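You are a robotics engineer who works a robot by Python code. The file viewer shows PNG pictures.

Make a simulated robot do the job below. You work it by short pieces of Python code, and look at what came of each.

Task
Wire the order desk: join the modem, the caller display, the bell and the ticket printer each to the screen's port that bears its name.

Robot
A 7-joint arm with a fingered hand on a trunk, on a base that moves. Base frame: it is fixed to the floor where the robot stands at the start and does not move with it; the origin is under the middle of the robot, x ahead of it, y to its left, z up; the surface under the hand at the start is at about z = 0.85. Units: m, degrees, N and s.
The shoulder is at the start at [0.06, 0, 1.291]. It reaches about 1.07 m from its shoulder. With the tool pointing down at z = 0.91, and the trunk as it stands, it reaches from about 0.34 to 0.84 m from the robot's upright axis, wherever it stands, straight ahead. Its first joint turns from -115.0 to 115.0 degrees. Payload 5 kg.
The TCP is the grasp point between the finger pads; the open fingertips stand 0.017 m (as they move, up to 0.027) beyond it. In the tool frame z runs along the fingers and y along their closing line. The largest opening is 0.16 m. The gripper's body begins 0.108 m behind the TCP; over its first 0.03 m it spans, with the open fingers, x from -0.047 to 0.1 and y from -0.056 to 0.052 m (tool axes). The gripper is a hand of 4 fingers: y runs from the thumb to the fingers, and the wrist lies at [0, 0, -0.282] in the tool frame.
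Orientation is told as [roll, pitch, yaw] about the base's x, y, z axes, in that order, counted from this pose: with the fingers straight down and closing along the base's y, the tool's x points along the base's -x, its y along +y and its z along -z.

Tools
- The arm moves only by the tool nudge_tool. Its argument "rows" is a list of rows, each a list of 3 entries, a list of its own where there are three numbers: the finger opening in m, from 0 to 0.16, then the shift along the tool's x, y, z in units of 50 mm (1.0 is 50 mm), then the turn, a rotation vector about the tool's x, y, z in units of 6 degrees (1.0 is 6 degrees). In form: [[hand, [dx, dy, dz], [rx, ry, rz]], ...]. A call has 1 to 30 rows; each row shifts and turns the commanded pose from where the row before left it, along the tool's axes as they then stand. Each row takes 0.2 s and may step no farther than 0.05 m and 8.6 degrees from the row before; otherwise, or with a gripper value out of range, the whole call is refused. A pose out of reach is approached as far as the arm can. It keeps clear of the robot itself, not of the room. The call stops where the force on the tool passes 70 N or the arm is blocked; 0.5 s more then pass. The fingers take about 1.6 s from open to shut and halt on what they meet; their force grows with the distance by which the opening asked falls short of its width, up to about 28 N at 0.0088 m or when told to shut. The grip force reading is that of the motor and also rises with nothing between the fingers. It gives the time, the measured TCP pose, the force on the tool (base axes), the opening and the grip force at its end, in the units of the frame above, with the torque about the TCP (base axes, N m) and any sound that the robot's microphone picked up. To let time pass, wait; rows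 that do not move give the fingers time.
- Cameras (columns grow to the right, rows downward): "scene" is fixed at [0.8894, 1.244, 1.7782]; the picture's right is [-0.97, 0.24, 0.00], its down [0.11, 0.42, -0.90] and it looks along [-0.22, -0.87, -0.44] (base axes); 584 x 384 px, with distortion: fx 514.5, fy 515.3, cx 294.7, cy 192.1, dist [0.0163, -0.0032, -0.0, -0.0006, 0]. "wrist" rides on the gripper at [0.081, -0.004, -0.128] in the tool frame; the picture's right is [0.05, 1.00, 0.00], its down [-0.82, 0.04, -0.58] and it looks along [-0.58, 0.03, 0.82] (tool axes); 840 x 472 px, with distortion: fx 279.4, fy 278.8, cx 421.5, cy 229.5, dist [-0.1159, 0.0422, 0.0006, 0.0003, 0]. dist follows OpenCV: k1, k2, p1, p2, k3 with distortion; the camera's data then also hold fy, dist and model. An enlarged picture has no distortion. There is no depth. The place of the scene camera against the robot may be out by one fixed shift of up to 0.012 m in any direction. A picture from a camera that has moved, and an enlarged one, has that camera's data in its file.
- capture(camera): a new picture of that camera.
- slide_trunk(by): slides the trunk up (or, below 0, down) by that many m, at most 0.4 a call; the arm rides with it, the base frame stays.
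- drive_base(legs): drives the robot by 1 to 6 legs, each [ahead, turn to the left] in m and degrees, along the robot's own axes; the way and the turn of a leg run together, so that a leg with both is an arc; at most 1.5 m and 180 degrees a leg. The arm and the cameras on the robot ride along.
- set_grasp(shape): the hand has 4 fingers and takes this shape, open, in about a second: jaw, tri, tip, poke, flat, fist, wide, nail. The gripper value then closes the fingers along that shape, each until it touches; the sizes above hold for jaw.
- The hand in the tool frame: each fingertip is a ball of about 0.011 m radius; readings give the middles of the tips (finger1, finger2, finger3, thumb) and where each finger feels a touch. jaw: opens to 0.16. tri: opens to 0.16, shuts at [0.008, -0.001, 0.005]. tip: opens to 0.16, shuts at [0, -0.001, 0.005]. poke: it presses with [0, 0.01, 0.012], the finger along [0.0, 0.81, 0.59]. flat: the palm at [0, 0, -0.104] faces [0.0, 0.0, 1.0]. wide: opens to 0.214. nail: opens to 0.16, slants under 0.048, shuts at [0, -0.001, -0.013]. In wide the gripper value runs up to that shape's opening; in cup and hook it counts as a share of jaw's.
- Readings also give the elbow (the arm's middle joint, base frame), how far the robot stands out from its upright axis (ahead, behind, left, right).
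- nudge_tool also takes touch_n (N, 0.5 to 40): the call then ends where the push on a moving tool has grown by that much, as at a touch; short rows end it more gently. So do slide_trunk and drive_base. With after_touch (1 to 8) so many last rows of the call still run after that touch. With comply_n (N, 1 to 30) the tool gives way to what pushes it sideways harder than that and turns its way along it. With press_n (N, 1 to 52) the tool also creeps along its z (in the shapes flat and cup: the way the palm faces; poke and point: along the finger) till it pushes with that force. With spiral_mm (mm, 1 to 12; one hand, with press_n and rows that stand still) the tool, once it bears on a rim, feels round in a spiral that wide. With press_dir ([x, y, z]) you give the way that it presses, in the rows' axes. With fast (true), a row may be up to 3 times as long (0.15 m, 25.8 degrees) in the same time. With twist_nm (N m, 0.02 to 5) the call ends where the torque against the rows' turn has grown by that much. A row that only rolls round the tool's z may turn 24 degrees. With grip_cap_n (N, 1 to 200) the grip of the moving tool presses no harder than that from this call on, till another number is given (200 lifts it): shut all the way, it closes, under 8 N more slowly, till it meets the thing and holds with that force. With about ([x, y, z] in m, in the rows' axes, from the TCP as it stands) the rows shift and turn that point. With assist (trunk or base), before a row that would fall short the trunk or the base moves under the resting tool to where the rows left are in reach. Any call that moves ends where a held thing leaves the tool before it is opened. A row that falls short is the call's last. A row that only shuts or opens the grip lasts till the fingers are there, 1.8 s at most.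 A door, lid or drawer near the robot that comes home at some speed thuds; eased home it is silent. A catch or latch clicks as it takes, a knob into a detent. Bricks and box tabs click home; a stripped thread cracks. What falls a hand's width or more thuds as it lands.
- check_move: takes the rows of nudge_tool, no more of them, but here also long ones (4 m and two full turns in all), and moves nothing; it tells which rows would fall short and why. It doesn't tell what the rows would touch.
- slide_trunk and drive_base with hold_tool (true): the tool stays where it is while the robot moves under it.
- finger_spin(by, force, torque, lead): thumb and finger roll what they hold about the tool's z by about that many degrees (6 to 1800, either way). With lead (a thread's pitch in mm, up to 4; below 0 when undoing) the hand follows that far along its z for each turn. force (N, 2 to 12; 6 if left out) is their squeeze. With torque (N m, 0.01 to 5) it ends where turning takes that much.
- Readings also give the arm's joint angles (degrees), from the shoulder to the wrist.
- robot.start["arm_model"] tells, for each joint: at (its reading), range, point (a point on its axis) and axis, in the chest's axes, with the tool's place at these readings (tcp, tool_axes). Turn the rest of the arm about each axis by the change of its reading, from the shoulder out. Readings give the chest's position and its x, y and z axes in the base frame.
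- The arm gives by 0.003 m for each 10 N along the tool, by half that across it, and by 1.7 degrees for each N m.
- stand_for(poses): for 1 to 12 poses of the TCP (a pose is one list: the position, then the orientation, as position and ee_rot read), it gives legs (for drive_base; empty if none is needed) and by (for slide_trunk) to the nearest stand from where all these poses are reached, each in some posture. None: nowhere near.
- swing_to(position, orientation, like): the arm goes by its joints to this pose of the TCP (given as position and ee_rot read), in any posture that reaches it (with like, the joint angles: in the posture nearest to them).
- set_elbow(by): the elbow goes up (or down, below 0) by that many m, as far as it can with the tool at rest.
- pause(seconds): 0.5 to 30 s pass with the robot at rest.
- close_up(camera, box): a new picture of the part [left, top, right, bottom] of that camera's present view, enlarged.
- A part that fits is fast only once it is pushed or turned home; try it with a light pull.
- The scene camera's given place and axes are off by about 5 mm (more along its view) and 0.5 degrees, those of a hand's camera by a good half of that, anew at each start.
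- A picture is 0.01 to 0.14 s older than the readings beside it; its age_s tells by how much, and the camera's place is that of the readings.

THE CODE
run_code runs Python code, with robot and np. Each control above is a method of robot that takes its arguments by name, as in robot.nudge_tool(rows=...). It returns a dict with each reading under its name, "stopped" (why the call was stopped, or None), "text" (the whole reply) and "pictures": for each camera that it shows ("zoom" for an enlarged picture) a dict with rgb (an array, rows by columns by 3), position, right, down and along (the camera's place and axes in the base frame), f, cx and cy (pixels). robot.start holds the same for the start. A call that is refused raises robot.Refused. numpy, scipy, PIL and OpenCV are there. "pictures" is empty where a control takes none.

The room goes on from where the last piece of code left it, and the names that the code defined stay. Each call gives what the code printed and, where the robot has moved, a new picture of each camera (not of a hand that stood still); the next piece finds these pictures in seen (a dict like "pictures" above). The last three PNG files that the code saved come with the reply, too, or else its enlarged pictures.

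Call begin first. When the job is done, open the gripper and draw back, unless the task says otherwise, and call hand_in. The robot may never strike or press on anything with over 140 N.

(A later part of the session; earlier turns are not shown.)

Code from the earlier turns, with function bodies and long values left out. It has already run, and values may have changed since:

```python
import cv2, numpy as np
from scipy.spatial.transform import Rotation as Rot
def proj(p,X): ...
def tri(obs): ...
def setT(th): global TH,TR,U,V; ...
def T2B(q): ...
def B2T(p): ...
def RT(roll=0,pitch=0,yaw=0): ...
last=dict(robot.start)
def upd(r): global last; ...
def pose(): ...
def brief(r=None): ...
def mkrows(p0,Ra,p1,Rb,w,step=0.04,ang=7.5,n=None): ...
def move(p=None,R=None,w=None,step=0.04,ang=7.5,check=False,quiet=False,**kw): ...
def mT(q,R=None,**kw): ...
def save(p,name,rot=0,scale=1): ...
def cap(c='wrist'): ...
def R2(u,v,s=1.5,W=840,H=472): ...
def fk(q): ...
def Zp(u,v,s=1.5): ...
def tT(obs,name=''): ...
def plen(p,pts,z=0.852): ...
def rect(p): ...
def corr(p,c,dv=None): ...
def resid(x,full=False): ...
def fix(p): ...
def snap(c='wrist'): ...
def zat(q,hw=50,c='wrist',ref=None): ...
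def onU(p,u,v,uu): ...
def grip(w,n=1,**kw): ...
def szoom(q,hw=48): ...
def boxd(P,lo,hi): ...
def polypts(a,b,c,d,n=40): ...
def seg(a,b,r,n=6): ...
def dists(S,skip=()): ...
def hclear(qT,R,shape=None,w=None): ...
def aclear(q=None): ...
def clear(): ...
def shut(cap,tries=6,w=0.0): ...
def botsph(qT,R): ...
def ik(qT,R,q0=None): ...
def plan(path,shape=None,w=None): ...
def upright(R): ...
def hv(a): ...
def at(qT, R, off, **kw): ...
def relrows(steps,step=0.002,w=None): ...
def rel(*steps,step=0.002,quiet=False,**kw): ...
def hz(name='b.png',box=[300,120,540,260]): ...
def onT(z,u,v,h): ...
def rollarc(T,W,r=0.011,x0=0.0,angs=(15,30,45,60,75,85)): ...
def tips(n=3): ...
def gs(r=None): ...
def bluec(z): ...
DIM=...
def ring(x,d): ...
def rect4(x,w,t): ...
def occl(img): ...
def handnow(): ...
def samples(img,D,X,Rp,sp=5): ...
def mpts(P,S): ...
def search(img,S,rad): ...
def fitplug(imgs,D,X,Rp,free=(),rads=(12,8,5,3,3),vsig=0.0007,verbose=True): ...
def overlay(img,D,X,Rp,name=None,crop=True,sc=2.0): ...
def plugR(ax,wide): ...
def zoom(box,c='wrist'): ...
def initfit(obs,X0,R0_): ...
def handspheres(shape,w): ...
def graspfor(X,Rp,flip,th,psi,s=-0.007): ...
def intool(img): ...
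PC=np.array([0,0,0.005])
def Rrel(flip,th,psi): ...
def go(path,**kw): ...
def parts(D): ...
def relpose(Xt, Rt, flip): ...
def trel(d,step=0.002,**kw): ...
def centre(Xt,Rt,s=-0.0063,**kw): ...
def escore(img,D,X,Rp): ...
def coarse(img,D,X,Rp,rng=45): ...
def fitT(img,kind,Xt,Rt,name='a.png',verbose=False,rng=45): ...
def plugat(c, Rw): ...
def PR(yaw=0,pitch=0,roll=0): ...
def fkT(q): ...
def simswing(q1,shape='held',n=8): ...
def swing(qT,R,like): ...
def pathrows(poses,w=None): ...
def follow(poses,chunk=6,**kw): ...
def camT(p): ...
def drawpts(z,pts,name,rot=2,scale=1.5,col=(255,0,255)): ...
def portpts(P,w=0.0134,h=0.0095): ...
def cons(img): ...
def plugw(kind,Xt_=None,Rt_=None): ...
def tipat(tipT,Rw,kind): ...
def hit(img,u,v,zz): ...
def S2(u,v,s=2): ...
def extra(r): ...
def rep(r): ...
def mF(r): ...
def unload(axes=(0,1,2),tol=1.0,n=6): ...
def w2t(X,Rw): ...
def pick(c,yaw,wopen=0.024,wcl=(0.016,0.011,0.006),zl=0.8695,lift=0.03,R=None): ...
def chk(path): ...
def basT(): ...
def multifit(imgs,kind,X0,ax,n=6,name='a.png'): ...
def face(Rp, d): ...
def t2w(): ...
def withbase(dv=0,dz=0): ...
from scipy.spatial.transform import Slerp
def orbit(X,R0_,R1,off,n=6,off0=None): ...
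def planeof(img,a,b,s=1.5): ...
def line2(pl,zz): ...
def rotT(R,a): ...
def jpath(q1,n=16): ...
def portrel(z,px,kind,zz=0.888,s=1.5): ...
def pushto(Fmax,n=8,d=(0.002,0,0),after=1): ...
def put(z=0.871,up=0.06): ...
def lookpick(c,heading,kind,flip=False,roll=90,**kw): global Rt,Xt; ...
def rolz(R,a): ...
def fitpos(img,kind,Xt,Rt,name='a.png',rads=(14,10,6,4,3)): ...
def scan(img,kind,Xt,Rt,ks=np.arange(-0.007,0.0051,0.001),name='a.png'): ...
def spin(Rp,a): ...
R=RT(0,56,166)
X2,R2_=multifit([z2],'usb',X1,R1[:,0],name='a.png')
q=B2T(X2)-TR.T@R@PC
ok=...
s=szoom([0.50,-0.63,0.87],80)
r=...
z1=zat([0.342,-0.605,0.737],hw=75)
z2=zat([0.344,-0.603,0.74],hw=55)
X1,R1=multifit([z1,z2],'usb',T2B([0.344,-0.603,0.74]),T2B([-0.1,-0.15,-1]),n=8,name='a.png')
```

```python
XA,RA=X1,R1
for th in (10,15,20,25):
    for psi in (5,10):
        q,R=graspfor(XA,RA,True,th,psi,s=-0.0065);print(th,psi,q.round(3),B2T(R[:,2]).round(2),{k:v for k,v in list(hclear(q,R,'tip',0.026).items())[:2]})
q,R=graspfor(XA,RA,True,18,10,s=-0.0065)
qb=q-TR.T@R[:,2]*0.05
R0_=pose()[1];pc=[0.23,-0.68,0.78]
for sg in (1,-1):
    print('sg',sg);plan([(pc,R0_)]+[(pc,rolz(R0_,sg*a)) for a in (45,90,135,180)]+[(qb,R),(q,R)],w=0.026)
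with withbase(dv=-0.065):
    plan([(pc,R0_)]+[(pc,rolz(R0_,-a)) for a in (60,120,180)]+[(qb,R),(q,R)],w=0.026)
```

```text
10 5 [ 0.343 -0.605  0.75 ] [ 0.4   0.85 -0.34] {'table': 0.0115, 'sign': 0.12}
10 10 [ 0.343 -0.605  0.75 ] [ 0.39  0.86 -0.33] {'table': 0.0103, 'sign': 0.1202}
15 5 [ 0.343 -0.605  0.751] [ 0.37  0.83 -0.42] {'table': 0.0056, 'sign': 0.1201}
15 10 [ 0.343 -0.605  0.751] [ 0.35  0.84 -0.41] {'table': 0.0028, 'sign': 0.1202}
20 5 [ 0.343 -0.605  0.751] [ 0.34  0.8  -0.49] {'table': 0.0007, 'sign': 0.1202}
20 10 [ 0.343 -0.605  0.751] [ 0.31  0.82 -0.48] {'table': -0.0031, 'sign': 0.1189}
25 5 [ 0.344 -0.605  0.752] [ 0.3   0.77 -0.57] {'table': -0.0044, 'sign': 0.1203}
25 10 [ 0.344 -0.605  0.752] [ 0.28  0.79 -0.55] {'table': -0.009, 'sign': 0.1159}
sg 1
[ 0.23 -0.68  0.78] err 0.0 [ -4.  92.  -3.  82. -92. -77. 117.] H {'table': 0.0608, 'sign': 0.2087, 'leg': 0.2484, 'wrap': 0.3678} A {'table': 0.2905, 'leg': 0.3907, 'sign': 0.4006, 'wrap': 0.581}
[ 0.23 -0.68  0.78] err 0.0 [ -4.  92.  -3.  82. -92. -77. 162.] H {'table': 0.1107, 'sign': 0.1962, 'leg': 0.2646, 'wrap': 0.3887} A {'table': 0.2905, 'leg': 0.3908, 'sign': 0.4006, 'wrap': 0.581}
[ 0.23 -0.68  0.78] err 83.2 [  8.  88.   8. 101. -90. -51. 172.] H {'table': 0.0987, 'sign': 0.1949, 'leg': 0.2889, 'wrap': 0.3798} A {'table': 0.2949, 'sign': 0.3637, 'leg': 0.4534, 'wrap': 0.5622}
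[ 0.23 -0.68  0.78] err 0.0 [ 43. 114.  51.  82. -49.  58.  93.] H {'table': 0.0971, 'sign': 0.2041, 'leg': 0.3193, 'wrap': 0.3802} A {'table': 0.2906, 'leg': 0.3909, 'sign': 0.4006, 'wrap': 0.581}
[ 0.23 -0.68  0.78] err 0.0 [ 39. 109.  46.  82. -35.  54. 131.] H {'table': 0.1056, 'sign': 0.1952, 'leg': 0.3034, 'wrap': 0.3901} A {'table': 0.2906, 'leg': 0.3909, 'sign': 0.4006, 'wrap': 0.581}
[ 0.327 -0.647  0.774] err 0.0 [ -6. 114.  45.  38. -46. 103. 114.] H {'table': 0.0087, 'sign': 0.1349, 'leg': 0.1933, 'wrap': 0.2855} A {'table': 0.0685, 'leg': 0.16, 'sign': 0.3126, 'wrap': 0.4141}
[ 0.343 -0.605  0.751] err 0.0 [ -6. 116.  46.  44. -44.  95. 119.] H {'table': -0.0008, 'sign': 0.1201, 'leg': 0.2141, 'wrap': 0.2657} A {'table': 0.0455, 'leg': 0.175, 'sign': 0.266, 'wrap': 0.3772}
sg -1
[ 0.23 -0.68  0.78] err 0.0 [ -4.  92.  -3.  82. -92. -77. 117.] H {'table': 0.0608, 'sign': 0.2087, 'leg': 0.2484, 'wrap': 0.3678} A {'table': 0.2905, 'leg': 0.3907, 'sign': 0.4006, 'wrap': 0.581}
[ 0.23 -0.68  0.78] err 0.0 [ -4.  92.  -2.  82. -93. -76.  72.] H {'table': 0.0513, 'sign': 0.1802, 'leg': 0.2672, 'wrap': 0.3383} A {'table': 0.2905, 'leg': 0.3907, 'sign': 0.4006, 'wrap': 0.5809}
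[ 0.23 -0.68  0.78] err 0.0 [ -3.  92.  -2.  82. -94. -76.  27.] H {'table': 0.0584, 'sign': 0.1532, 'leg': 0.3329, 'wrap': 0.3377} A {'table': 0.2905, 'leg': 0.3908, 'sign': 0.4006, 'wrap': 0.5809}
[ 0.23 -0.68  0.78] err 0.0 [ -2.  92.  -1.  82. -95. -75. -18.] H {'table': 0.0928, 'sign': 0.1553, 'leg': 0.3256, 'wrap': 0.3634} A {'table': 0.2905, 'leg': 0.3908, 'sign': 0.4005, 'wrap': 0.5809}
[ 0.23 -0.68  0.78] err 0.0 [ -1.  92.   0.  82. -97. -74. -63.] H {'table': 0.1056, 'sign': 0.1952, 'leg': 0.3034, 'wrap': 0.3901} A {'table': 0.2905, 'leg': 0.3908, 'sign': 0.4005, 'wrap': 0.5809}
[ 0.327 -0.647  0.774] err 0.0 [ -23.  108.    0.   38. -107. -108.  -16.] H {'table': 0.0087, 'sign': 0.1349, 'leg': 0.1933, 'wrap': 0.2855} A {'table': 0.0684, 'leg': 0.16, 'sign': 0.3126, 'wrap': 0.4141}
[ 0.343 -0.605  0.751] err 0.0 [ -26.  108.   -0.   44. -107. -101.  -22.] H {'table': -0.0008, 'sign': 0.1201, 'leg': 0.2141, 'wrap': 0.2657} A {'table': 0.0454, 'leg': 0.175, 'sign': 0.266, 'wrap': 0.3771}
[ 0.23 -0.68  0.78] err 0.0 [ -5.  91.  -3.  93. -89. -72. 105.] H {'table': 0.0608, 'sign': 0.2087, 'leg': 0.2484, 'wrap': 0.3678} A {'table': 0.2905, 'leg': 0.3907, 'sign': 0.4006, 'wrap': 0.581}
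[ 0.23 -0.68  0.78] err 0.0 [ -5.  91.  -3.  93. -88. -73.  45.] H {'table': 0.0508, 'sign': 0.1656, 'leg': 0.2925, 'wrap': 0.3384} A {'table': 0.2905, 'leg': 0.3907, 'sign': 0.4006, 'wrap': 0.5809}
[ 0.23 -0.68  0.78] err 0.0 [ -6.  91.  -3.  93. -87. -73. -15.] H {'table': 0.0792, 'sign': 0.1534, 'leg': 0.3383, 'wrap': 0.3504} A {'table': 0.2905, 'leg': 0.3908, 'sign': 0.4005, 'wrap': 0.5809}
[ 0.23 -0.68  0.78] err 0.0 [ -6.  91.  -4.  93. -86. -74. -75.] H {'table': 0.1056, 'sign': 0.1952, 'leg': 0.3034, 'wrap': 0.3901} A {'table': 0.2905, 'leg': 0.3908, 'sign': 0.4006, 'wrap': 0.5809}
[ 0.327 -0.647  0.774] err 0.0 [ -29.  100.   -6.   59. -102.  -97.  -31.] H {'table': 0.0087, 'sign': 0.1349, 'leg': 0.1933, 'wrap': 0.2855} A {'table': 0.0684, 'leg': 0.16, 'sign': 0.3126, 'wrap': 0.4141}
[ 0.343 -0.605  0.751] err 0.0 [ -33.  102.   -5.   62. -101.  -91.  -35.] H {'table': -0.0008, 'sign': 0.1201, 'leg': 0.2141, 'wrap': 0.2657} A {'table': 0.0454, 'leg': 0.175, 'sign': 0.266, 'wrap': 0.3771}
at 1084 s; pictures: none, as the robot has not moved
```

```python
go([(pc,R0_)],step=0.015,w=0.028)
r=upd(robot.drive_base(legs=[[0.09,0]],hold_tool=True));brief(r);print(basT())
go([(pc,rolz(R0_,-a)) for a in (60,120,180)],ang=8)
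q,R=graspfor(XA,spin(RA,3),True,12,10,s=-0.0065);print(hclear(q,R,'tip',0.026))
qb=q-TR.T@R[:,2]*0.05
mid=([0.27,-0.675,0.775],Slerp([0,1],Rot.from_matrix([pose()[1],R]))(0.6).as_matrix())
plan([mid,(qb,R),(q,R)])
go([mid,(qb,R)],step=0.012,ang=5)
z3=zat(B2T(XA),hw=60)
X3,R3=multifit([z3],'usb',XA,RA[:,0],name='a.png')
```

```text
t 1085.0 T [ 0.228 -0.681  0.782] rpyT [   0.1   60.2 -155. ] F_T [-0.3  0.4 -0.1] w 0.0291 g 0.0 stop None q [-3.9, 92.1, -2.7, 81.8, -92.1, -76.8, 116.7]
hand {'table': 0.0625, 'sign': 0.2099, 'leg': 0.2484, 'wrap': 0.3698} arm {'table': 0.2919, 'leg': 0.3923, 'sign': 0.4013, 'wrap': 0.5821} [ 0.021 -0.7    1.306]
t 1087.5 T [ 0.2279 -0.6813  0.7824] rpyT [   0.1   60.2 -155. ] F_T [0.7 0.  0.1] w 0.0268 g 0.0 stop None q [-4.3, 90.8, -2.1, 96.5, -87.5, -70.3, 100.6]
(array([-0.002, -0.349]), -109.0)
t 1089.5 T [ 0.2314 -0.6817  0.7811] rpyT [ 56.8  25.4 -80.8] F_T [-0.6  0.1 -1.2] w 0.0268 g 0.1 stop None q [-4.9, 91.2, -2.4, 96.2, -86.9, -70.8, 40.4]
hand {'table': 0.0503, 'sign': 0.166, 'leg': 0.2914, 'wrap': 0.3377} arm {'table': 0.2893, 'leg': 0.3898, 'sign': 0.3994, 'wrap': 0.5798} [ 0.027 -0.793  1.313]
t 1091.4 T [ 0.2296 -0.679   0.7791] rpyT [ 56.8 -25.3 -49.2] F_T [0.5 0.5 0.6] w 0.0268 g 0.0 stop None q [-6.3, 91.4, -3.7, 96.1, -84.9, -72.6, -18.8]
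hand {'table': 0.0794, 'sign': 0.1535, 'leg': 0.3386, 'wrap': 0.3506} arm {'table': 0.2899, 'leg': 0.3903, 'sign': 0.3998, 'wrap': 0.5805} [ 0.035 -0.792  1.312]
t 1093.4 T [ 0.2295 -0.6805  0.7789] rpyT [ -0.2 -59.8  25.4] F_T [-0.3  0.1  0.3] w 0.0268 g 0.1 stop None q [-7.8, 91.2, -4.9, 96.3, -83.1, -73.7, -79.3]
hand {'table': 0.1063, 'sign': 0.1963, 'leg': 0.3028, 'wrap': 0.3908} arm {'table': 0.2894, 'leg': 0.3896, 'sign': 0.3999, 'wrap': 0.5801} [ 0.045 -0.792  1.313]
{'table': 0.0137, 'sign': 0.1197, 'leg': 0.2214, 'wrap': 0.2739}
[ 0.27  -0.675  0.775] err 0.0 [-19.  96.  -6.  77. -96. -86. -52.] H {'table': 0.0656, 'sign': 0.1833, 'leg': 0.2667, 'wrap': 0.3469} A {'table': 0.1937, 'leg': 0.2651, 'sign': 0.3757, 'wrap': 0.5204}
[ 0.322 -0.647  0.769] err 0.0 [ -26.  102.   -3.   62. -100.  -97.  -35.] H {'table': 0.026, 'sign': 0.1386, 'leg': 0.2027, 'wrap': 0.2934} A {'table': 0.0893, 'leg': 0.1706, 'sign': 0.3252, 'wrap': 0.4387}
[ 0.343 -0.605  0.751] err 0.0 [-30. 104.  -2.  64. -99. -92. -39.] H {'table': 0.0137, 'sign': 0.1197, 'leg': 0.2214, 'wrap': 0.2736} A {'table': 0.0669, 'leg': 0.1836, 'sign': 0.2782, 'wrap': 0.3998}
t 1094.8 T [ 0.2698 -0.6746  0.777 ] rpyT [ 19.1 -62.5  26.8] F_T [-0.2  0.3 -0.3] w 0.027 g 0.1 stop None q [-17.4, 95.7, -4.6, 77.7, -97.5, -84.9, -52.3]
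hand {'table': 0.0659, 'sign': 0.1822, 'leg': 0.2688, 'wrap': 0.3464} arm {'table': 0.1945, 'leg': 0.2667, 'sign': 0.3751, 'wrap': 0.5205} [ 0.107 -0.774  1.283]
t 1096.2 T [ 0.3215 -0.6471  0.7668] rpyT [ 33.5 -64.1  27.2] F_T [1.3 0.1 0.1] w 0.027 g 0.0 stop None q [-25.0, 102.9, -1.1, 60.7, -103.1, -96.1, -33.7]
hand {'table': 0.0278, 'sign': 0.1403, 'leg': 0.2016, 'wrap': 0.2946} arm {'table': 0.0865, 'leg': 0.1675, 'sign': 0.3249, 'wrap': 0.4372} [ 0.151 -0.744  1.236]
0.88 [ 0.3442 -0.6013  0.744 ] [-0.14 -0.12 -0.98] [ 0.86 -0.51 -0.06]
0.85 [ 0.3443 -0.6011  0.744 ] [-0.14 -0.12 -0.98] [ 0.87 -0.49 -0.06]
0.67 [ 0.3458 -0.5987  0.7446] [-0.05  0.04 -1.  ] [-0.09 -0.99 -0.04]
at 1096 s; pictures: scene, wrist, a.png
```

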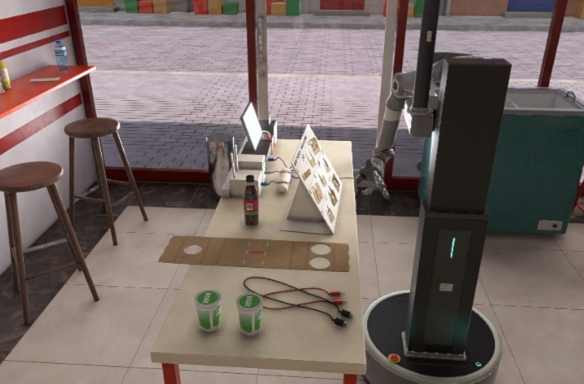

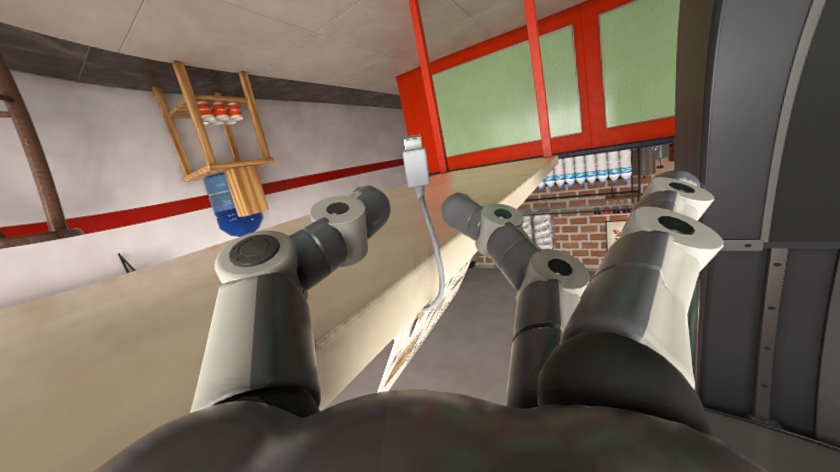

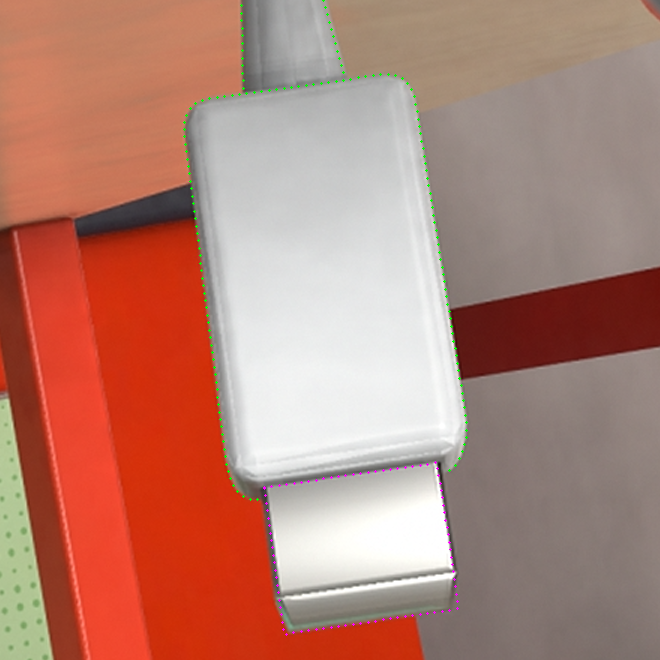

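```python
q,R=graspfor(X3,spin(R3,2),True,12,10,s=-0.0062);print(hclear(q,R,'tip',0.026))
go([(q,R)],step=0.004,touch_n=2)
z=zoom([335,135,505,231]);Xt,Rt=fitpos(z,'usb',*w2t(X3,R3),name='a.png');relpose(Xt,Rt,True)
res=scan(z,'usb',Xt,Rt,ks=np.arange(-0.003,0.0031,0.001))
```

```text
{'table': 0.0112, 'sign': 0.1187, 'leg': 0.2166, 'wrap': 0.2725}
t 1099.3 T [ 0.3438 -0.6055  0.7537] rpyT [ 34.3 -64.4  27.4] F_T [-1.3 -0.4  0.1] w 0.027 g 0.1 stop None q [-28.7, 104.3, 0.0, 62.7, -102.4, -92.1, -36.7]
hand {'table': 0.0101, 'sign': 0.1173, 'leg': 0.2163, 'wrap': 0.2709} arm {'table': 0.0608, 'leg': 0.1773, 'sign': 0.2779, 'wrap': 0.3961} [ 0.172 -0.731  1.227]
score 0.83 pinch in plug mm [-7.5  0.1  0.5] theta 12.0 psi 9.9 roll 2.1
-3: 0.54 [-8.2  0.1 -2.4] | -2: 0.64 [-7.9  0.1 -1.4] | -1: 0.75 [-7.7  0.1 -0.4] | 0: 0.83 [-7.5  0.1  0.5] | 1: 0.78 [-7.3  0.1  1.5] | 2: 0.68 [-7.1  0.   2.5] | 3: 0.61 [-6.3 -0.1  3.3] |
at 1099 s; pictures: scene, wrist, a.png
```

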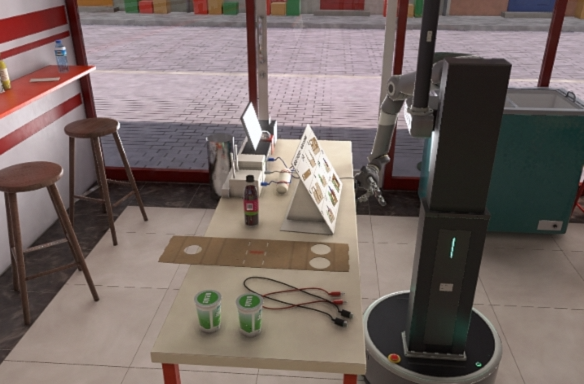

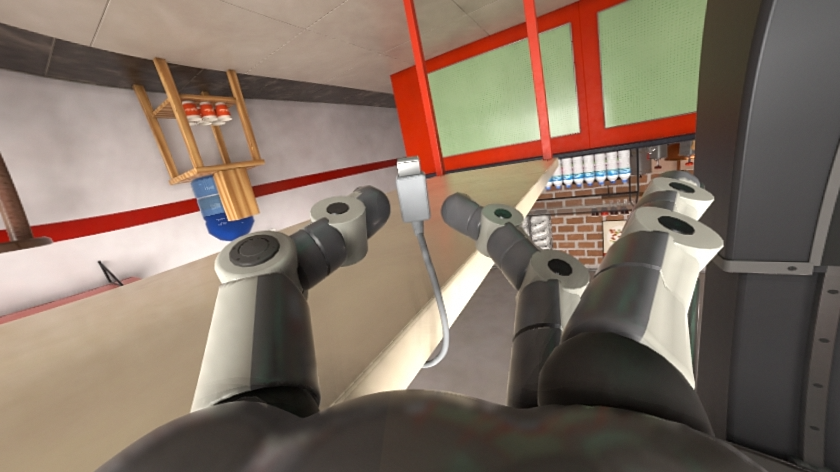

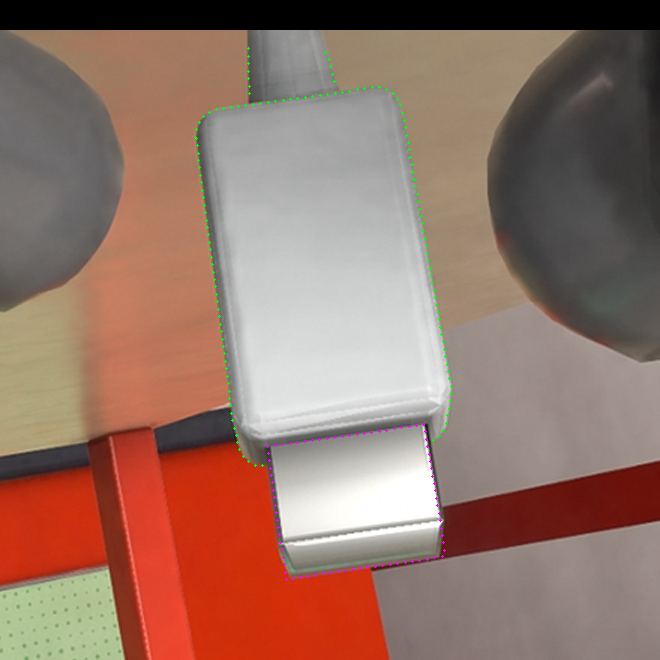

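```python
Xt=centre(Xt,Rt,s=-0.0062,step=0.001)
z=zoom([335,135,505,231]);Xt,Rt=fitpos(z,'usb',Xt,Rt,name='a.png');relpose(Xt,Rt,True)
for w_ in (0.021,0.017,0.013,0.008): r=grip(w_,2)
brief(r)
z=zoom([335,135,505,231]);Xt,Rt=fitT(z,'usb',Xt,Rt,name='b.png');relpose(Xt,Rt,True)
```

```text
t 1100.1 T [ 0.3432 -0.6054  0.7512] rpyT [ 34.3 -64.4  27.4] F_T [ 0.1 -0.4 -0.1] w 0.027 g 0.1 stop None q [-28.7, 104.5, 0.1, 62.4, -102.4, -92.1, -36.6]
score 0.81 pinch in plug mm [-6.2  0.2 -0.2] theta 12.0 psi 9.9 roll 2.1
t 1104.5 T [ 0.3432 -0.6054  0.751 ] rpyT [ 34.4 -64.3  27.4] F_T [ 1.3 -0.1  0.1] w 0.0134 g 18.3 stop None q [-28.7, 104.5, 0.1, 62.4, -102.4, -92.1, -36.6]
    touch: [-, [0.0001, 0.0067, 0.0047], -, [0.0014, -0.009, 0.0036]]
score 0.76 pinch in plug mm [-5.8 -1.   1.2] theta 8.5 psi 4.4 roll -0.9
at 1105 s; pictures: scene, wrist, a.png, b.png
```

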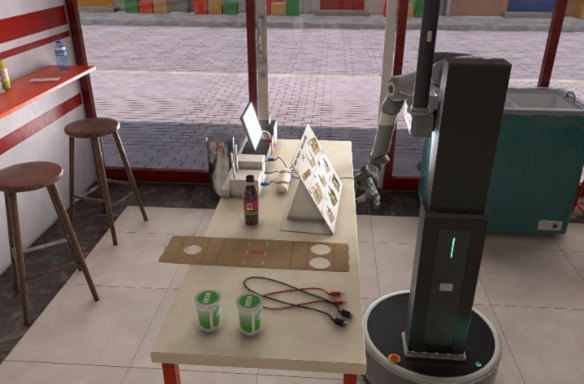

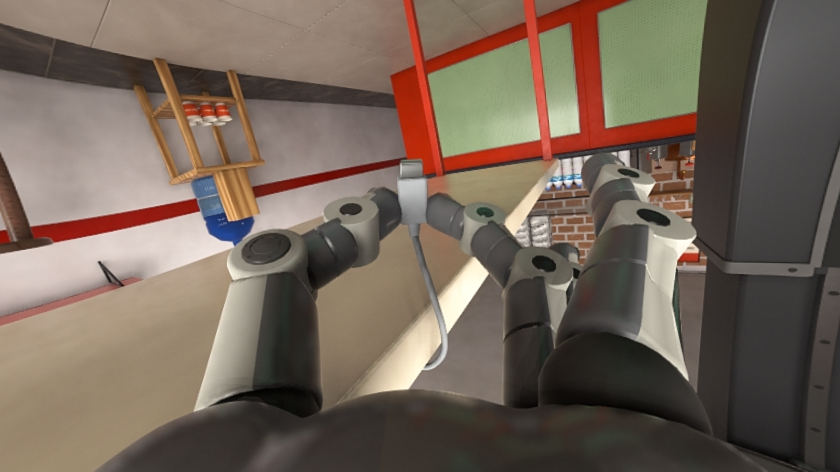

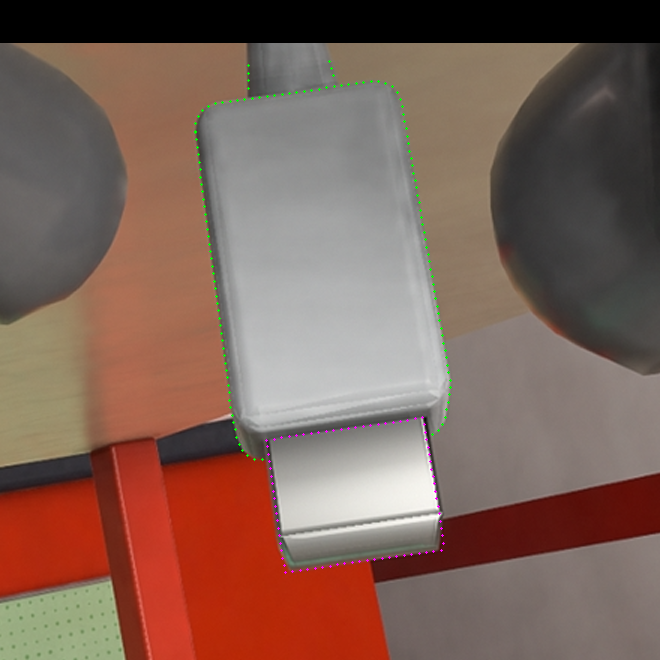

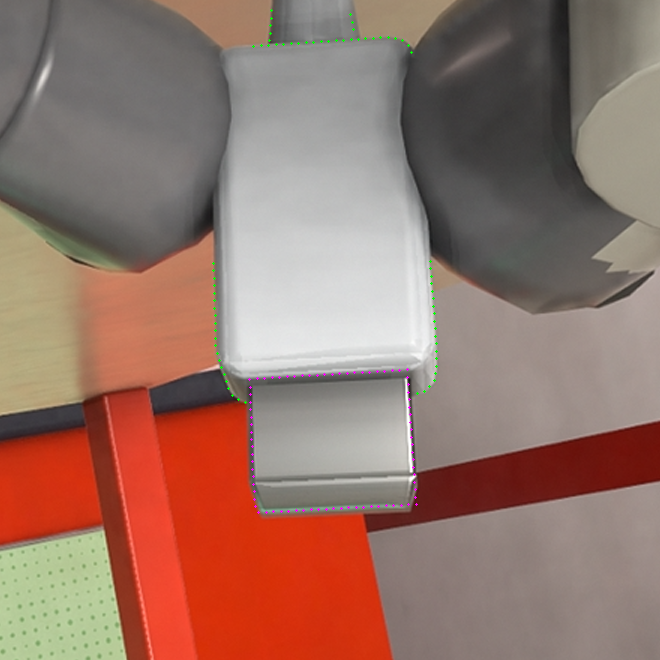

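```python
R=pose()[1]
go([([0.315,-0.615,0.785],R),([0.285,-0.63,0.84],R),([0.29,-0.65,0.92],R)],step=0.008,touch_n=2.5)
ANC=np.array([0.703,-0.555,0.888])
def jsim(qs,n=6,anc=None):
    q0=np.array(last['joint angles'],float)
    for q1 in qs:
        for s in np.linspace(0,1,n+1)[1:]:
            q=q0+(np.array(q1)-q0)*s;p,R=fkT(q);h=hclear(p,R,'held',0.013);a=aclear(q)[0]
            print(p.round(3),B2T(R[:,2]).round(2),'tip az %.0f'%np.degrees(np.arctan2(*B2T(R[:,0])[1::-1])),'cord %.3f'%np.linalg.norm(p-(ANC if anc is None else anc)),list(h.items())[0],list(a.items())[0])
        q0=np.array(q1,float)
qt,e=ik([0.48,-0.72,0.97],RT(0,0,130),[-45,58,20,95,-40,40,120]);print(qt.round(0),e)
jsim([qt],n=10)
```

```text
t 1106.8 T [ 0.3164 -0.615   0.7843] rpyT [ 35.2 -64.5  26.7] F_T [-0.4  0.5  0.2] w 0.0131 g 16.6 stop None q [-26.6, 98.7, -1.7, 70.4, -102.8, -92.6, -39.4]
    touch: [-, [-0.0007, 0.0069, 0.0052], -, [0.0013, -0.0083, 0.0041]]
hand {'table': 0.0155, 'sign': 0.1124, 'leg': 0.2271, 'wrap': 0.2916} arm {'table': 0.0924, 'leg': 0.1927, 'sign': 0.3034, 'wrap': 0.4256} [ 0.164 -0.747  1.263]
t 1109.8 T [ 0.2832 -0.629   0.8402] rpyT [ 33.8 -64.2  27.6] F_T [ 1.   0.7 -1.4] w 0.0131 g 16.8 stop None q [-24.6, 89.8, -4.0, 81.0, -103.7, -93.0, -42.7]
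    touch: [-, [0.0004, 0.0072, 0.005], -, [0.0007, -0.0089, 0.003]]
hand {'table': 0.0306, 'sign': 0.1206, 'leg': 0.2566, 'wrap': 0.3172} arm {'table': 0.142, 'leg': 0.2256, 'sign': 0.3411, 'wrap': 0.4643} [ 0.155 -0.763  1.323]
t 1113.9 T [ 0.2915 -0.6504  0.9218] rpyT [ 35.  -64.3  27.1] F_T [-0.2 -1.1  0. ] w 0.0131 g 16.7 stop None q [-24.3, 79.1, -3.6, 88.1, -104.4, -96.6, -38.0]
    touch: [-, [-0.0003, 0.0071, 0.0051], -, [-0.0007, -0.0092, 0.0041]]
hand {'table': 0.0677, 'sign': 0.1422, 'leg': 0.2707, 'wrap': 0.3122} arm {'table': 0.1807, 'leg': 0.2505, 'sign': 0.3751, 'wrap': 0.4828} [ 0.153 -0.764  1.395]
[-42.  55.  20.  96. -40.  41. 118.] 0.0004915237203074529
[ 0.37  -0.689  0.908] [ 0.55  0.69 -0.47] tip az -180 cord 0.359 ('table', 0.0337) ('table', 0.1722)
[ 0.435 -0.734  0.902] [ 0.65  0.5  -0.56] tip az 157 cord 0.323 ('table', 0.0245) ('table', 0.1715)
[ 0.484 -0.779  0.903] [ 0.71  0.31 -0.64] tip az 134 cord 0.314 ('table', 0.0232) ('table', 0.1787)
[ 0.516 -0.817  0.908] [ 0.7   0.12 -0.7 ] tip az 110 cord 0.323 ('table', 0.0272) ('table', 0.193)
[ 0.532 -0.844  0.914] [ 0.65 -0.03 -0.76] tip az 86 cord 0.337 ('table', 0.034) ('table', 0.2132)
[ 0.535 -0.857  0.92 ] [ 0.55 -0.14 -0.82] tip az 60 cord 0.347 ('table', 0.0411) ('table', 0.2368)
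[ 0.528 -0.85   0.927] [ 0.43 -0.19 -0.88] tip az 32 cord 0.345 ('table', 0.0502) ('sign', 0.2236)
[ 0.515 -0.825  0.936] [ 0.29 -0.18 -0.94] tip az 3 cord 0.333 ('table', 0.062) ('sign', 0.1985)
[ 0.498 -0.781  0.949] [ 0.14 -0.12 -0.98] tip az -25 cord 0.311 ('table', 0.0781) ('sign', 0.1775)
[ 0.48 -0.72  0.97] [ 0. -0. -1.] tip az -50 cord 0.289 ('table', 0.1004) ('sign', 0.1622)
at 1114 s; pictures: scene, wrist
```

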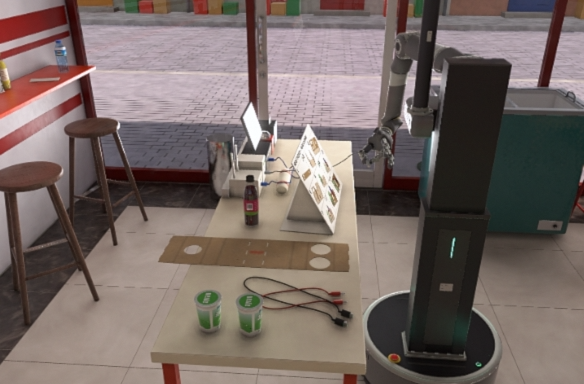

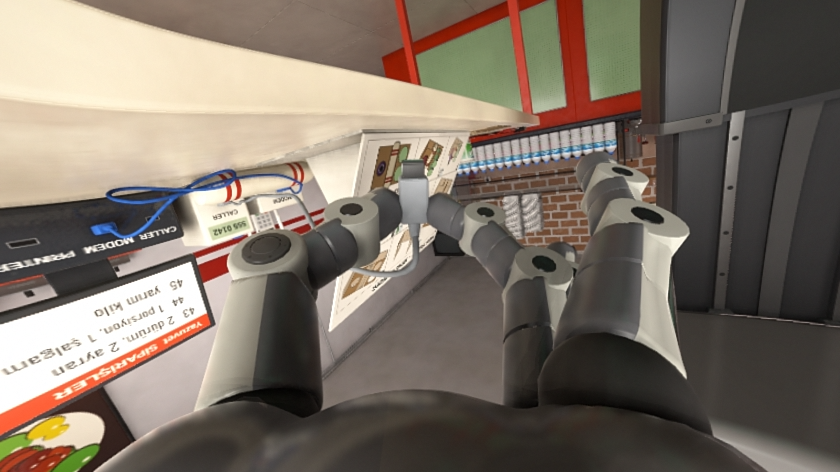

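```python
qt,e=ik([0.50,-0.70,1.0],RT(0,0,25),[-42,55,20,96,-40,41,-130]);print(qt.round(0),e)
jsim([qt],n=10)
plan([([0.33,-0.66,0.99],pose()[1])])
```

```text
[ -43.   52.   23.   95.  -41.   45. -135.] 0.0012600113779786927
[ 0.374 -0.69   0.909] [ 0.55  0.69 -0.48] tip az -139 cord 0.357 ('table', 0.0426) ('table', 0.172)
[ 0.442 -0.735  0.906] [ 0.66  0.5  -0.57] tip az -132 cord 0.318 ('table', 0.0101) ('table', 0.1728)
[ 0.494 -0.78   0.91 ] [ 0.71  0.3  -0.64] tip az -132 cord 0.308 ('table', 0.0034) ('table', 0.1831)
[ 0.529 -0.817  0.918] [ 0.71  0.12 -0.7 ] tip az -135 cord 0.316 ('table', 0.0048) ('table', 0.2016)
[ 0.548 -0.843  0.928] [ 0.65 -0.04 -0.76] tip az -140 cord 0.330 ('table', 0.012) ('table', 0.2264)
[ 0.553 -0.852  0.938] [ 0.56 -0.15 -0.82] tip az -145 cord 0.337 ('table', 0.0236) ('sign', 0.2393)
[ 0.548 -0.843  0.948] [ 0.43 -0.2  -0.88] tip az -150 cord 0.332 ('table', 0.0398) ('sign', 0.2122)
[ 0.536 -0.814  0.96 ] [ 0.29 -0.19 -0.94] tip az -154 cord 0.316 ('table', 0.062) ('sign', 0.1888)
[ 0.519 -0.765  0.976] [ 0.14 -0.12 -0.98] tip az -155 cord 0.293 ('table', 0.0929) ('sign', 0.1719)
[ 0.5 -0.7  1. ] [ 0. -0. -1.] tip az -155 cord 0.273 ('sign', 0.0389) ('sign', 0.1632)
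[ 0.33 -0.66  0.99] err 0.0 [ -26.   71.   -1.   91. -103.  -99.  -31.] H {'table': 0.1218, 'sign': 0.1475, 'leg': 0.2827, 'wrap': 0.293} A {'table': 0.2122, 'leg': 0.2757, 'sign': 0.3816, 'printer': 0.4773}
at 1114 s; pictures: none, as the robot has not moved
```

```python
go([([0.34,-0.66,0.98],pose()[1])],step=0.01,touch_n=2.5)
qt,e=ik([0.53,-0.74,1.01],RT(0,0,25),[-42,55,20,96,-40,41,-130]);print(qt.round(0),e)
jsim([qt],n=8)
```

```text
t 1117.7 T [ 0.3384 -0.6593  0.9791] rpyT [ 35.  -64.3  27.2] F_T [ 0.  -0.7  0.3] w 0.0124 g 14.5 stop None q [-26.2, 72.3, -0.7, 89.6, -103.2, -98.1, -31.1]
    touch: [-, [-0.0003, 0.0071, 0.0054], -, [0.0, -0.0098, 0.0037]]
hand {'table': 0.111, 'sign': 0.1385, 'leg': 0.2749, 'wrap': 0.2817} arm {'table': 0.1979, 'leg': 0.2628, 'sign': 0.3729, 'printer': 0.4654} [ 0.164 -0.752  1.441]
[ -43.   56.   23.   85.  -41.   52. -143.] 0.004613034574089712
[ 0.443 -0.713  0.964] [ 0.61  0.63 -0.49] tip az -134 cord 0.314 ('table', 0.075) ('table', 0.1996)
[ 0.521 -0.776  0.961] [ 0.73  0.37 -0.58] tip az -129 cord 0.296 ('table', 0.0545) ('table', 0.2119)
[ 0.569 -0.835  0.966] [ 0.76  0.11 -0.65] tip az -132 cord 0.320 ('table', 0.0477) ('table', 0.2333)
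[ 0.59  -0.878  0.972] [ 0.69 -0.11 -0.72] tip az -139 cord 0.352 ('table', 0.0494) ('table', 0.2595)
[ 0.588 -0.893  0.976] [ 0.55 -0.24 -0.8 ] tip az -147 cord 0.368 ('table', 0.0568) ('sign', 0.2426)
[ 0.572 -0.875  0.98 ] [ 0.37 -0.27 -0.89] tip az -153 cord 0.358 ('table', 0.0713) ('sign', 0.2187)
[ 0.551 -0.823  0.988] [ 0.18 -0.18 -0.97] tip az -156 cord 0.324 ('table', 0.0984) ('sign', 0.2014)
[ 0.53 -0.74  1.01] [ 0.  0. -1.] tip az -155 cord 0.281 ('sign', 0.0806) ('sign', 0.1926)
at 1118 s; pictures: scene, wrist
```

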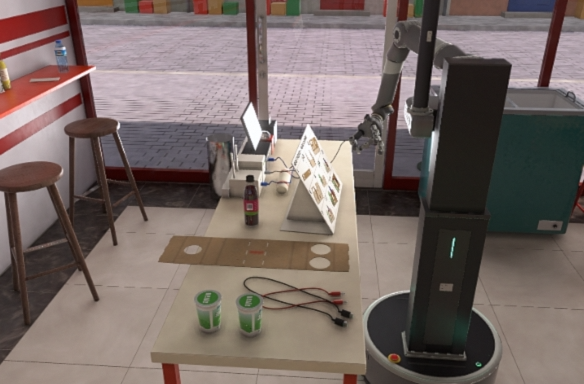

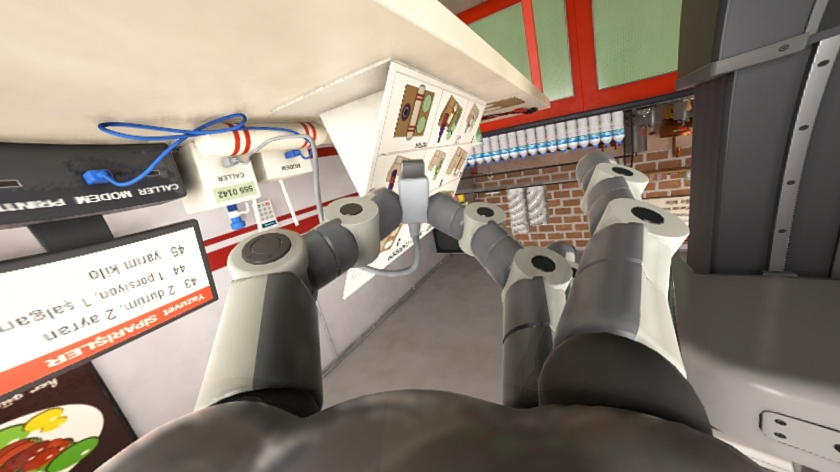

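```python
ok=follow(jpath(qt,n=24),chunk=6);print(ok);clear()
s=szoom([0.58,-0.70,0.95],80);save(s,'a.png',scale=1.5)
```

```text
t 1119.7 T [ 0.5219 -0.7756  0.9642] rpyT [-20.5 -52.2  52.1] F_T [0.2 0.3 0.2] w 0.0124 g 13.8 stop None q [-32.9, 68.0, 2.1, 88.4, -84.2, -63.3, -58.8]
    touch: [-, [-0.0003, 0.0069, 0.0052], -, [-0.0002, -0.0095, 0.0035]]
t 1121.4 T [ 0.5864 -0.8805  0.9712] rpyT [-32.4 -31.8  40.5] F_T [-1.   0.2 -0.8] w 0.0124 g 14.2 stop None q [-44.8, 63.8, -2.9, 87.1, -64.2, -33.2, -79.0]
    touch: [-, [0.0, 0.0074, 0.0051], -, [0.0003, -0.0093, 0.003]]
t 1123.4 T [ 0.5753 -0.8736  0.981 ] rpyT [-24.1 -13.1  27.7] F_T [-0.2  0.3 -0.4] w 0.0124 g 14.4 stop None q [-65.2, 61.0, -20.5, 86.0, -105.7, -19.7, -25.8]
    touch: [-, [-0.0004, 0.0069, 0.0046], -, [-0.0006, -0.0083, 0.0034]]
t 1125.1 T [ 0.5284 -0.7408  1.0113] rpyT [ 0.1  0.3 24.8] F_T [0.8 1.1 0.4] w 0.0124 g 14.0 stop None q [-83.0, 60.6, -37.2, 84.7, -121.3, -58.3, 21.3]
    touch: [-, [-0.0001, 0.0069, 0.0049], -, [-0.0005, -0.008, 0.0049]]
True
hand {'sign': 0.0521, 'table': 0.1417, 'wrap': 0.1614, 'screen': 0.2087} arm {'sign': 0.1924, 'panel': 0.2955, 'dome': 0.3538, 'screen': 0.3547} [ 0.346 -0.479  1.523]
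at 1125 s; pictures: scene, wrist, a.png
```

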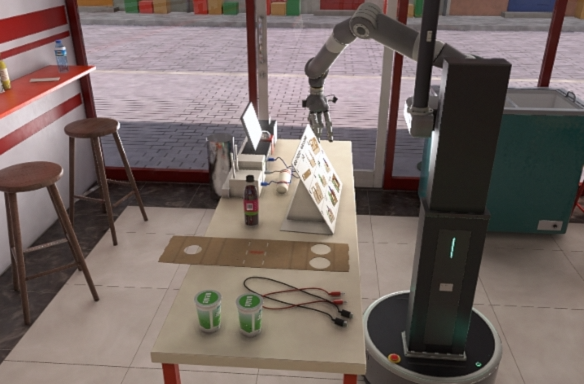

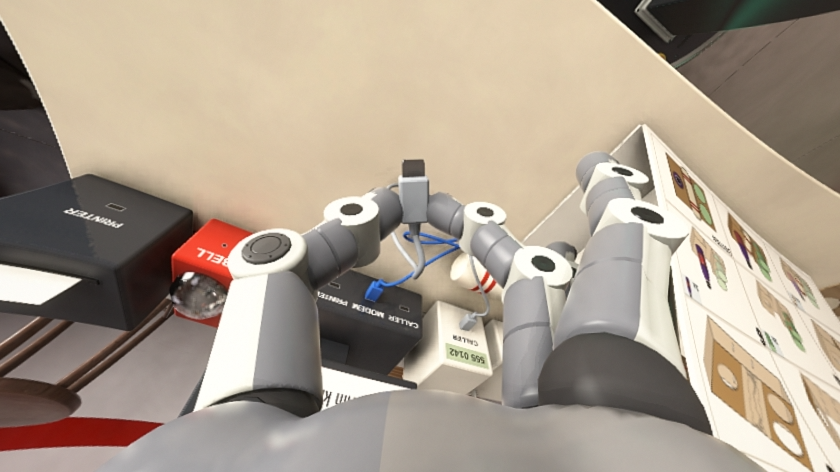

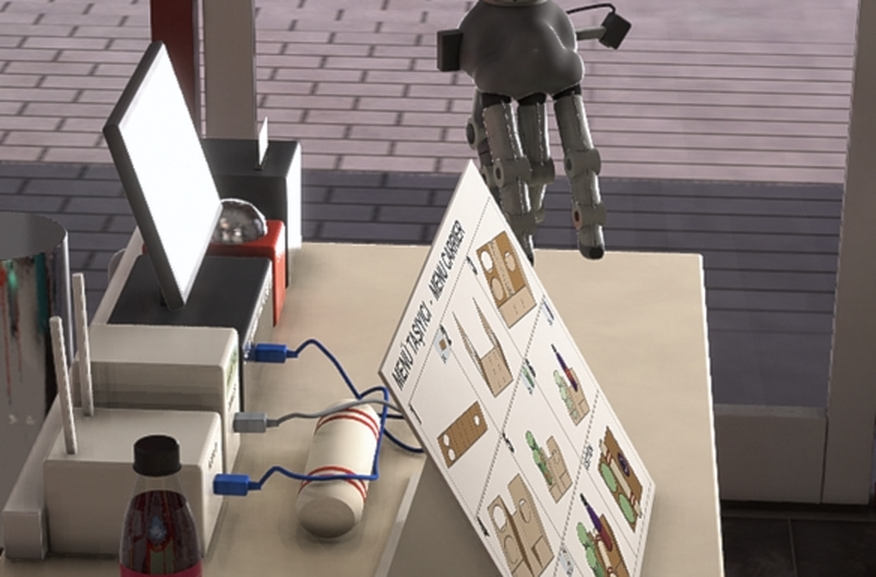

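```python
z=zoom([335,135,505,231]);Xt,Rt=fitT(z,'usb',Xt,Rt,name='b.png');relpose(Xt,Rt,True)
Pc=np.array([0.740,-0.6522,0.888])
Rw=PR(-6,-2,0)
pp=[([0.55,-0.76,1.0],RT(0,0,70)),([0.56,-0.75,0.99],RT(0,0,120)),([0.58,-0.72,0.98],RT(0,5,165)),tipat(Pc+[-0.06,-0.01,0.05],Rw,'usb'),tipat(Pc+[-0.02,0.002,0.0],Rw,'usb'),tipat(Pc+[0.007,0,0],Rw,'usb')]
plan(pp,shape='held');chk(pp)
```

```text
score 0.80 pinch in plug mm [-5.6 -0.4  1.8] theta 16.2 psi 2.9 roll -4.1
[ 0.55 -0.76  1.  ] err 0.0 [ -77.   62.  -30.   78. -129.  -58.  -18.] H {'table': 0.1305, 'sign': 0.1378, 'screen': 0.1711, 'dome': 0.1769} A {'sign': 0.1997, 'panel': 0.2738, 'dome': 0.3307, 'screen': 0.3368}
[ 0.56 -0.75  0.99] err 0.0 [ -72.   61.  -21.   76. -140.  -55.  -62.] H {'table': 0.1205, 'sign': 0.1343, 'wrap': 0.158, 'screen': 0.1597} A {'sign': 0.1857, 'panel': 0.2601, 'dome': 0.3203, 'screen': 0.3233}
[ 0.58 -0.72  0.98] err 0.0 [ -69.   58.  -10.   81. -153.  -43. -104.] H {'sign': 0.102, 'table': 0.1101, 'wrap': 0.1221, 'screen': 0.1524} A {'sign': 0.151, 'panel': 0.258, 'caller': 0.3109, 'screen': 0.3153}
[ 0.651 -0.659  0.944] err 0.0 [ -79.   61.  -11.   86. -158.  -17. -109.] H {'sign': 0.0366, 'wrap': 0.0385, 'table': 0.0707, 'screen': 0.0742} A {'sign': 0.0458, 'panel': 0.2251, 'caller': 0.2416, 'wrap': 0.2577}
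[ 0.691 -0.647  0.894] err 0.0 [ -81.   71.  -12.   74. -157.  -20. -104.] H {'wrap': 0.017, 'table': 0.0207, 'screen': 0.0279, 'caller': 0.0398} A {'sign': 0.0179, 'panel': 0.1708, 'caller': 0.1775, 'wrap': 0.2008}
[ 0.718 -0.649  0.894] err 0.0 [ -82.   74.  -14.   67. -156.  -25. -101.] H {'screen': 0.0009, 'caller': 0.015, 'table': 0.0207, 'panel': 0.0309} A {'sign': 0.0387, 'panel': 0.1453, 'caller': 0.1638, 'screen': 0.189}
every row is in reach
fingertips at the last pose, as now bent (base frame): [[0.458, -0.938, 0.908], [0.471, -0.856, 0.888], [0.408, -0.913, 0.889], [0.486, -0.826, 0.886]]
at 1125 s; pictures: scene, wrist, b.png
```

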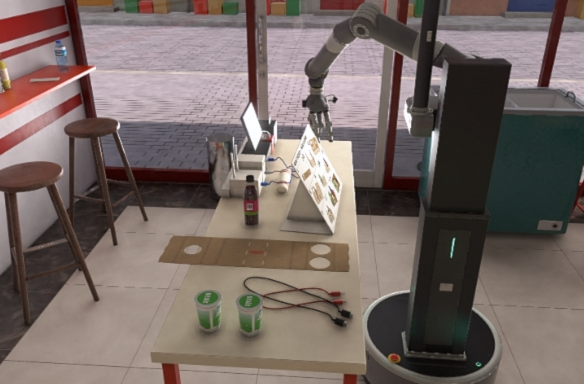

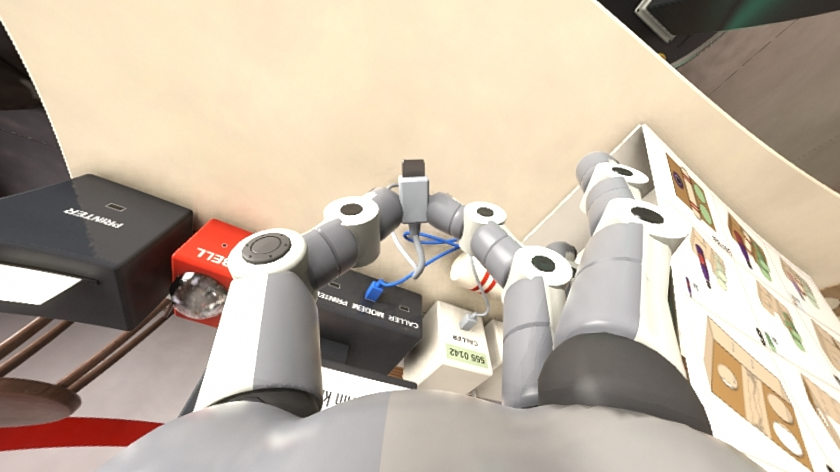

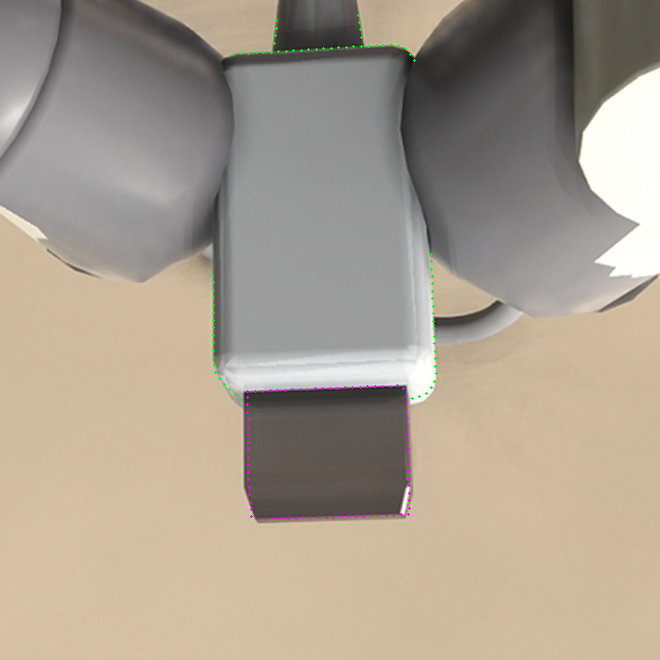

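```python
ok=go([([0.55,-0.76,1.0],RT(0,0,70)),([0.56,-0.75,0.99],RT(0,0,120)),([0.60,-0.72,0.98],RT(0,5,168)),([0.665,-0.68,0.95],RT(3,11,172))],step=0.012,ang=5)
z=zoom([335,135,505,231]);Xt,Rt=fitT(z,'usb',Xt,Rt,name='b.png');relpose(Xt,Rt,True);tip,_=plugw('usb')
s=szoom(tip+[-0.01,0,0],16);save(s,'a.png',scale=1.5)
```

```text
t 1127.7 T [ 0.5516 -0.759   0.9976] rpyT [ 0.  -0.3 70.1] F_T [ 0.3 -0.4  0.2] w 0.0124 g 13.9 stop None q [-76.8, 62.7, -30.4, 77.1, -128.1, -58.4, -18.8]
    touch: [-, [0.0001, 0.007, 0.0052], -, [0.0002, -0.0085, 0.0038]]
hand {'table': 0.1281, 'sign': 0.1333, 'screen': 0.1685, 'dome': 0.1749} arm {'sign': 0.198, 'panel': 0.2713, 'dome': 0.3275, 'screen': 0.3336} [ 0.344 -0.514  1.508]
t 1130.1 T [ 0.5596 -0.7509  0.9891] rpyT [  0.2   0.  120.1] F_T [ 0.2 -0.5 -0.2] w 0.0124 g 13.6 stop None q [-72.9, 61.7, -22.0, 76.2, -139.0, -55.0, -62.8]
    touch: [-, [0.0006, 0.0063, 0.0047], -, [0.0003, -0.0095, 0.0045]]
hand {'table': 0.1195, 'sign': 0.1348, 'wrap': 0.1583, 'screen': 0.1595} arm {'sign': 0.1851, 'panel': 0.2593, 'dome': 0.3192, 'screen': 0.3222} [ 0.336 -0.532  1.512]
t 1132.5 T [ 0.5989 -0.72    0.9802] rpyT [ -0.1   5.  167.9] F_T [-0.5  0.3 -0.1] w 0.0124 g 14.2 stop None q [-73.1, 61.1, -16.7, 77.1, -143.1, -47.0, -109.3]
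    touch: [-, [-0.0001, 0.0073, 0.0052], -, [0.0002, -0.0089, 0.0044]]
hand {'sign': 0.1051, 'table': 0.1103, 'wrap': 0.1155, 'screen': 0.1321} arm {'sign': 0.1526, 'panel': 0.2413, 'caller': 0.302, 'screen': 0.3061} [ 0.337 -0.526  1.513]
t 1134.6 T [ 0.665  -0.6799  0.9522] rpyT [  3.2  11.1 172.3] F_T [-0.3  0.7 -1.1] w 0.0124 g 13.7 stop None q [-80.3, 66.6, -19.4, 72.4, -139.9, -39.5, -112.1]
    touch: [-, [-0.0007, 0.0073, 0.0049], -, [-0.0006, -0.0089, 0.0039]]
hand {'screen': 0.0576, 'wrap': 0.0599, 'caller': 0.0778, 'sign': 0.0784} arm {'sign': 0.0987, 'panel': 0.1922, 'caller': 0.242, 'screen': 0.2606} [ 0.36  -0.487  1.48 ]
score 0.83 pinch in plug mm [-6.2 -0.6  0.5] theta 12.8 psi 2.8 roll -2.7
plug c [ 0.6721 -0.6803  0.9466] tip [ 0.694  -0.6821  0.946 ] ypr [-4.8  1.7  3.1]
at 1135 s; pictures: scene, wrist, b.png, a.png
```

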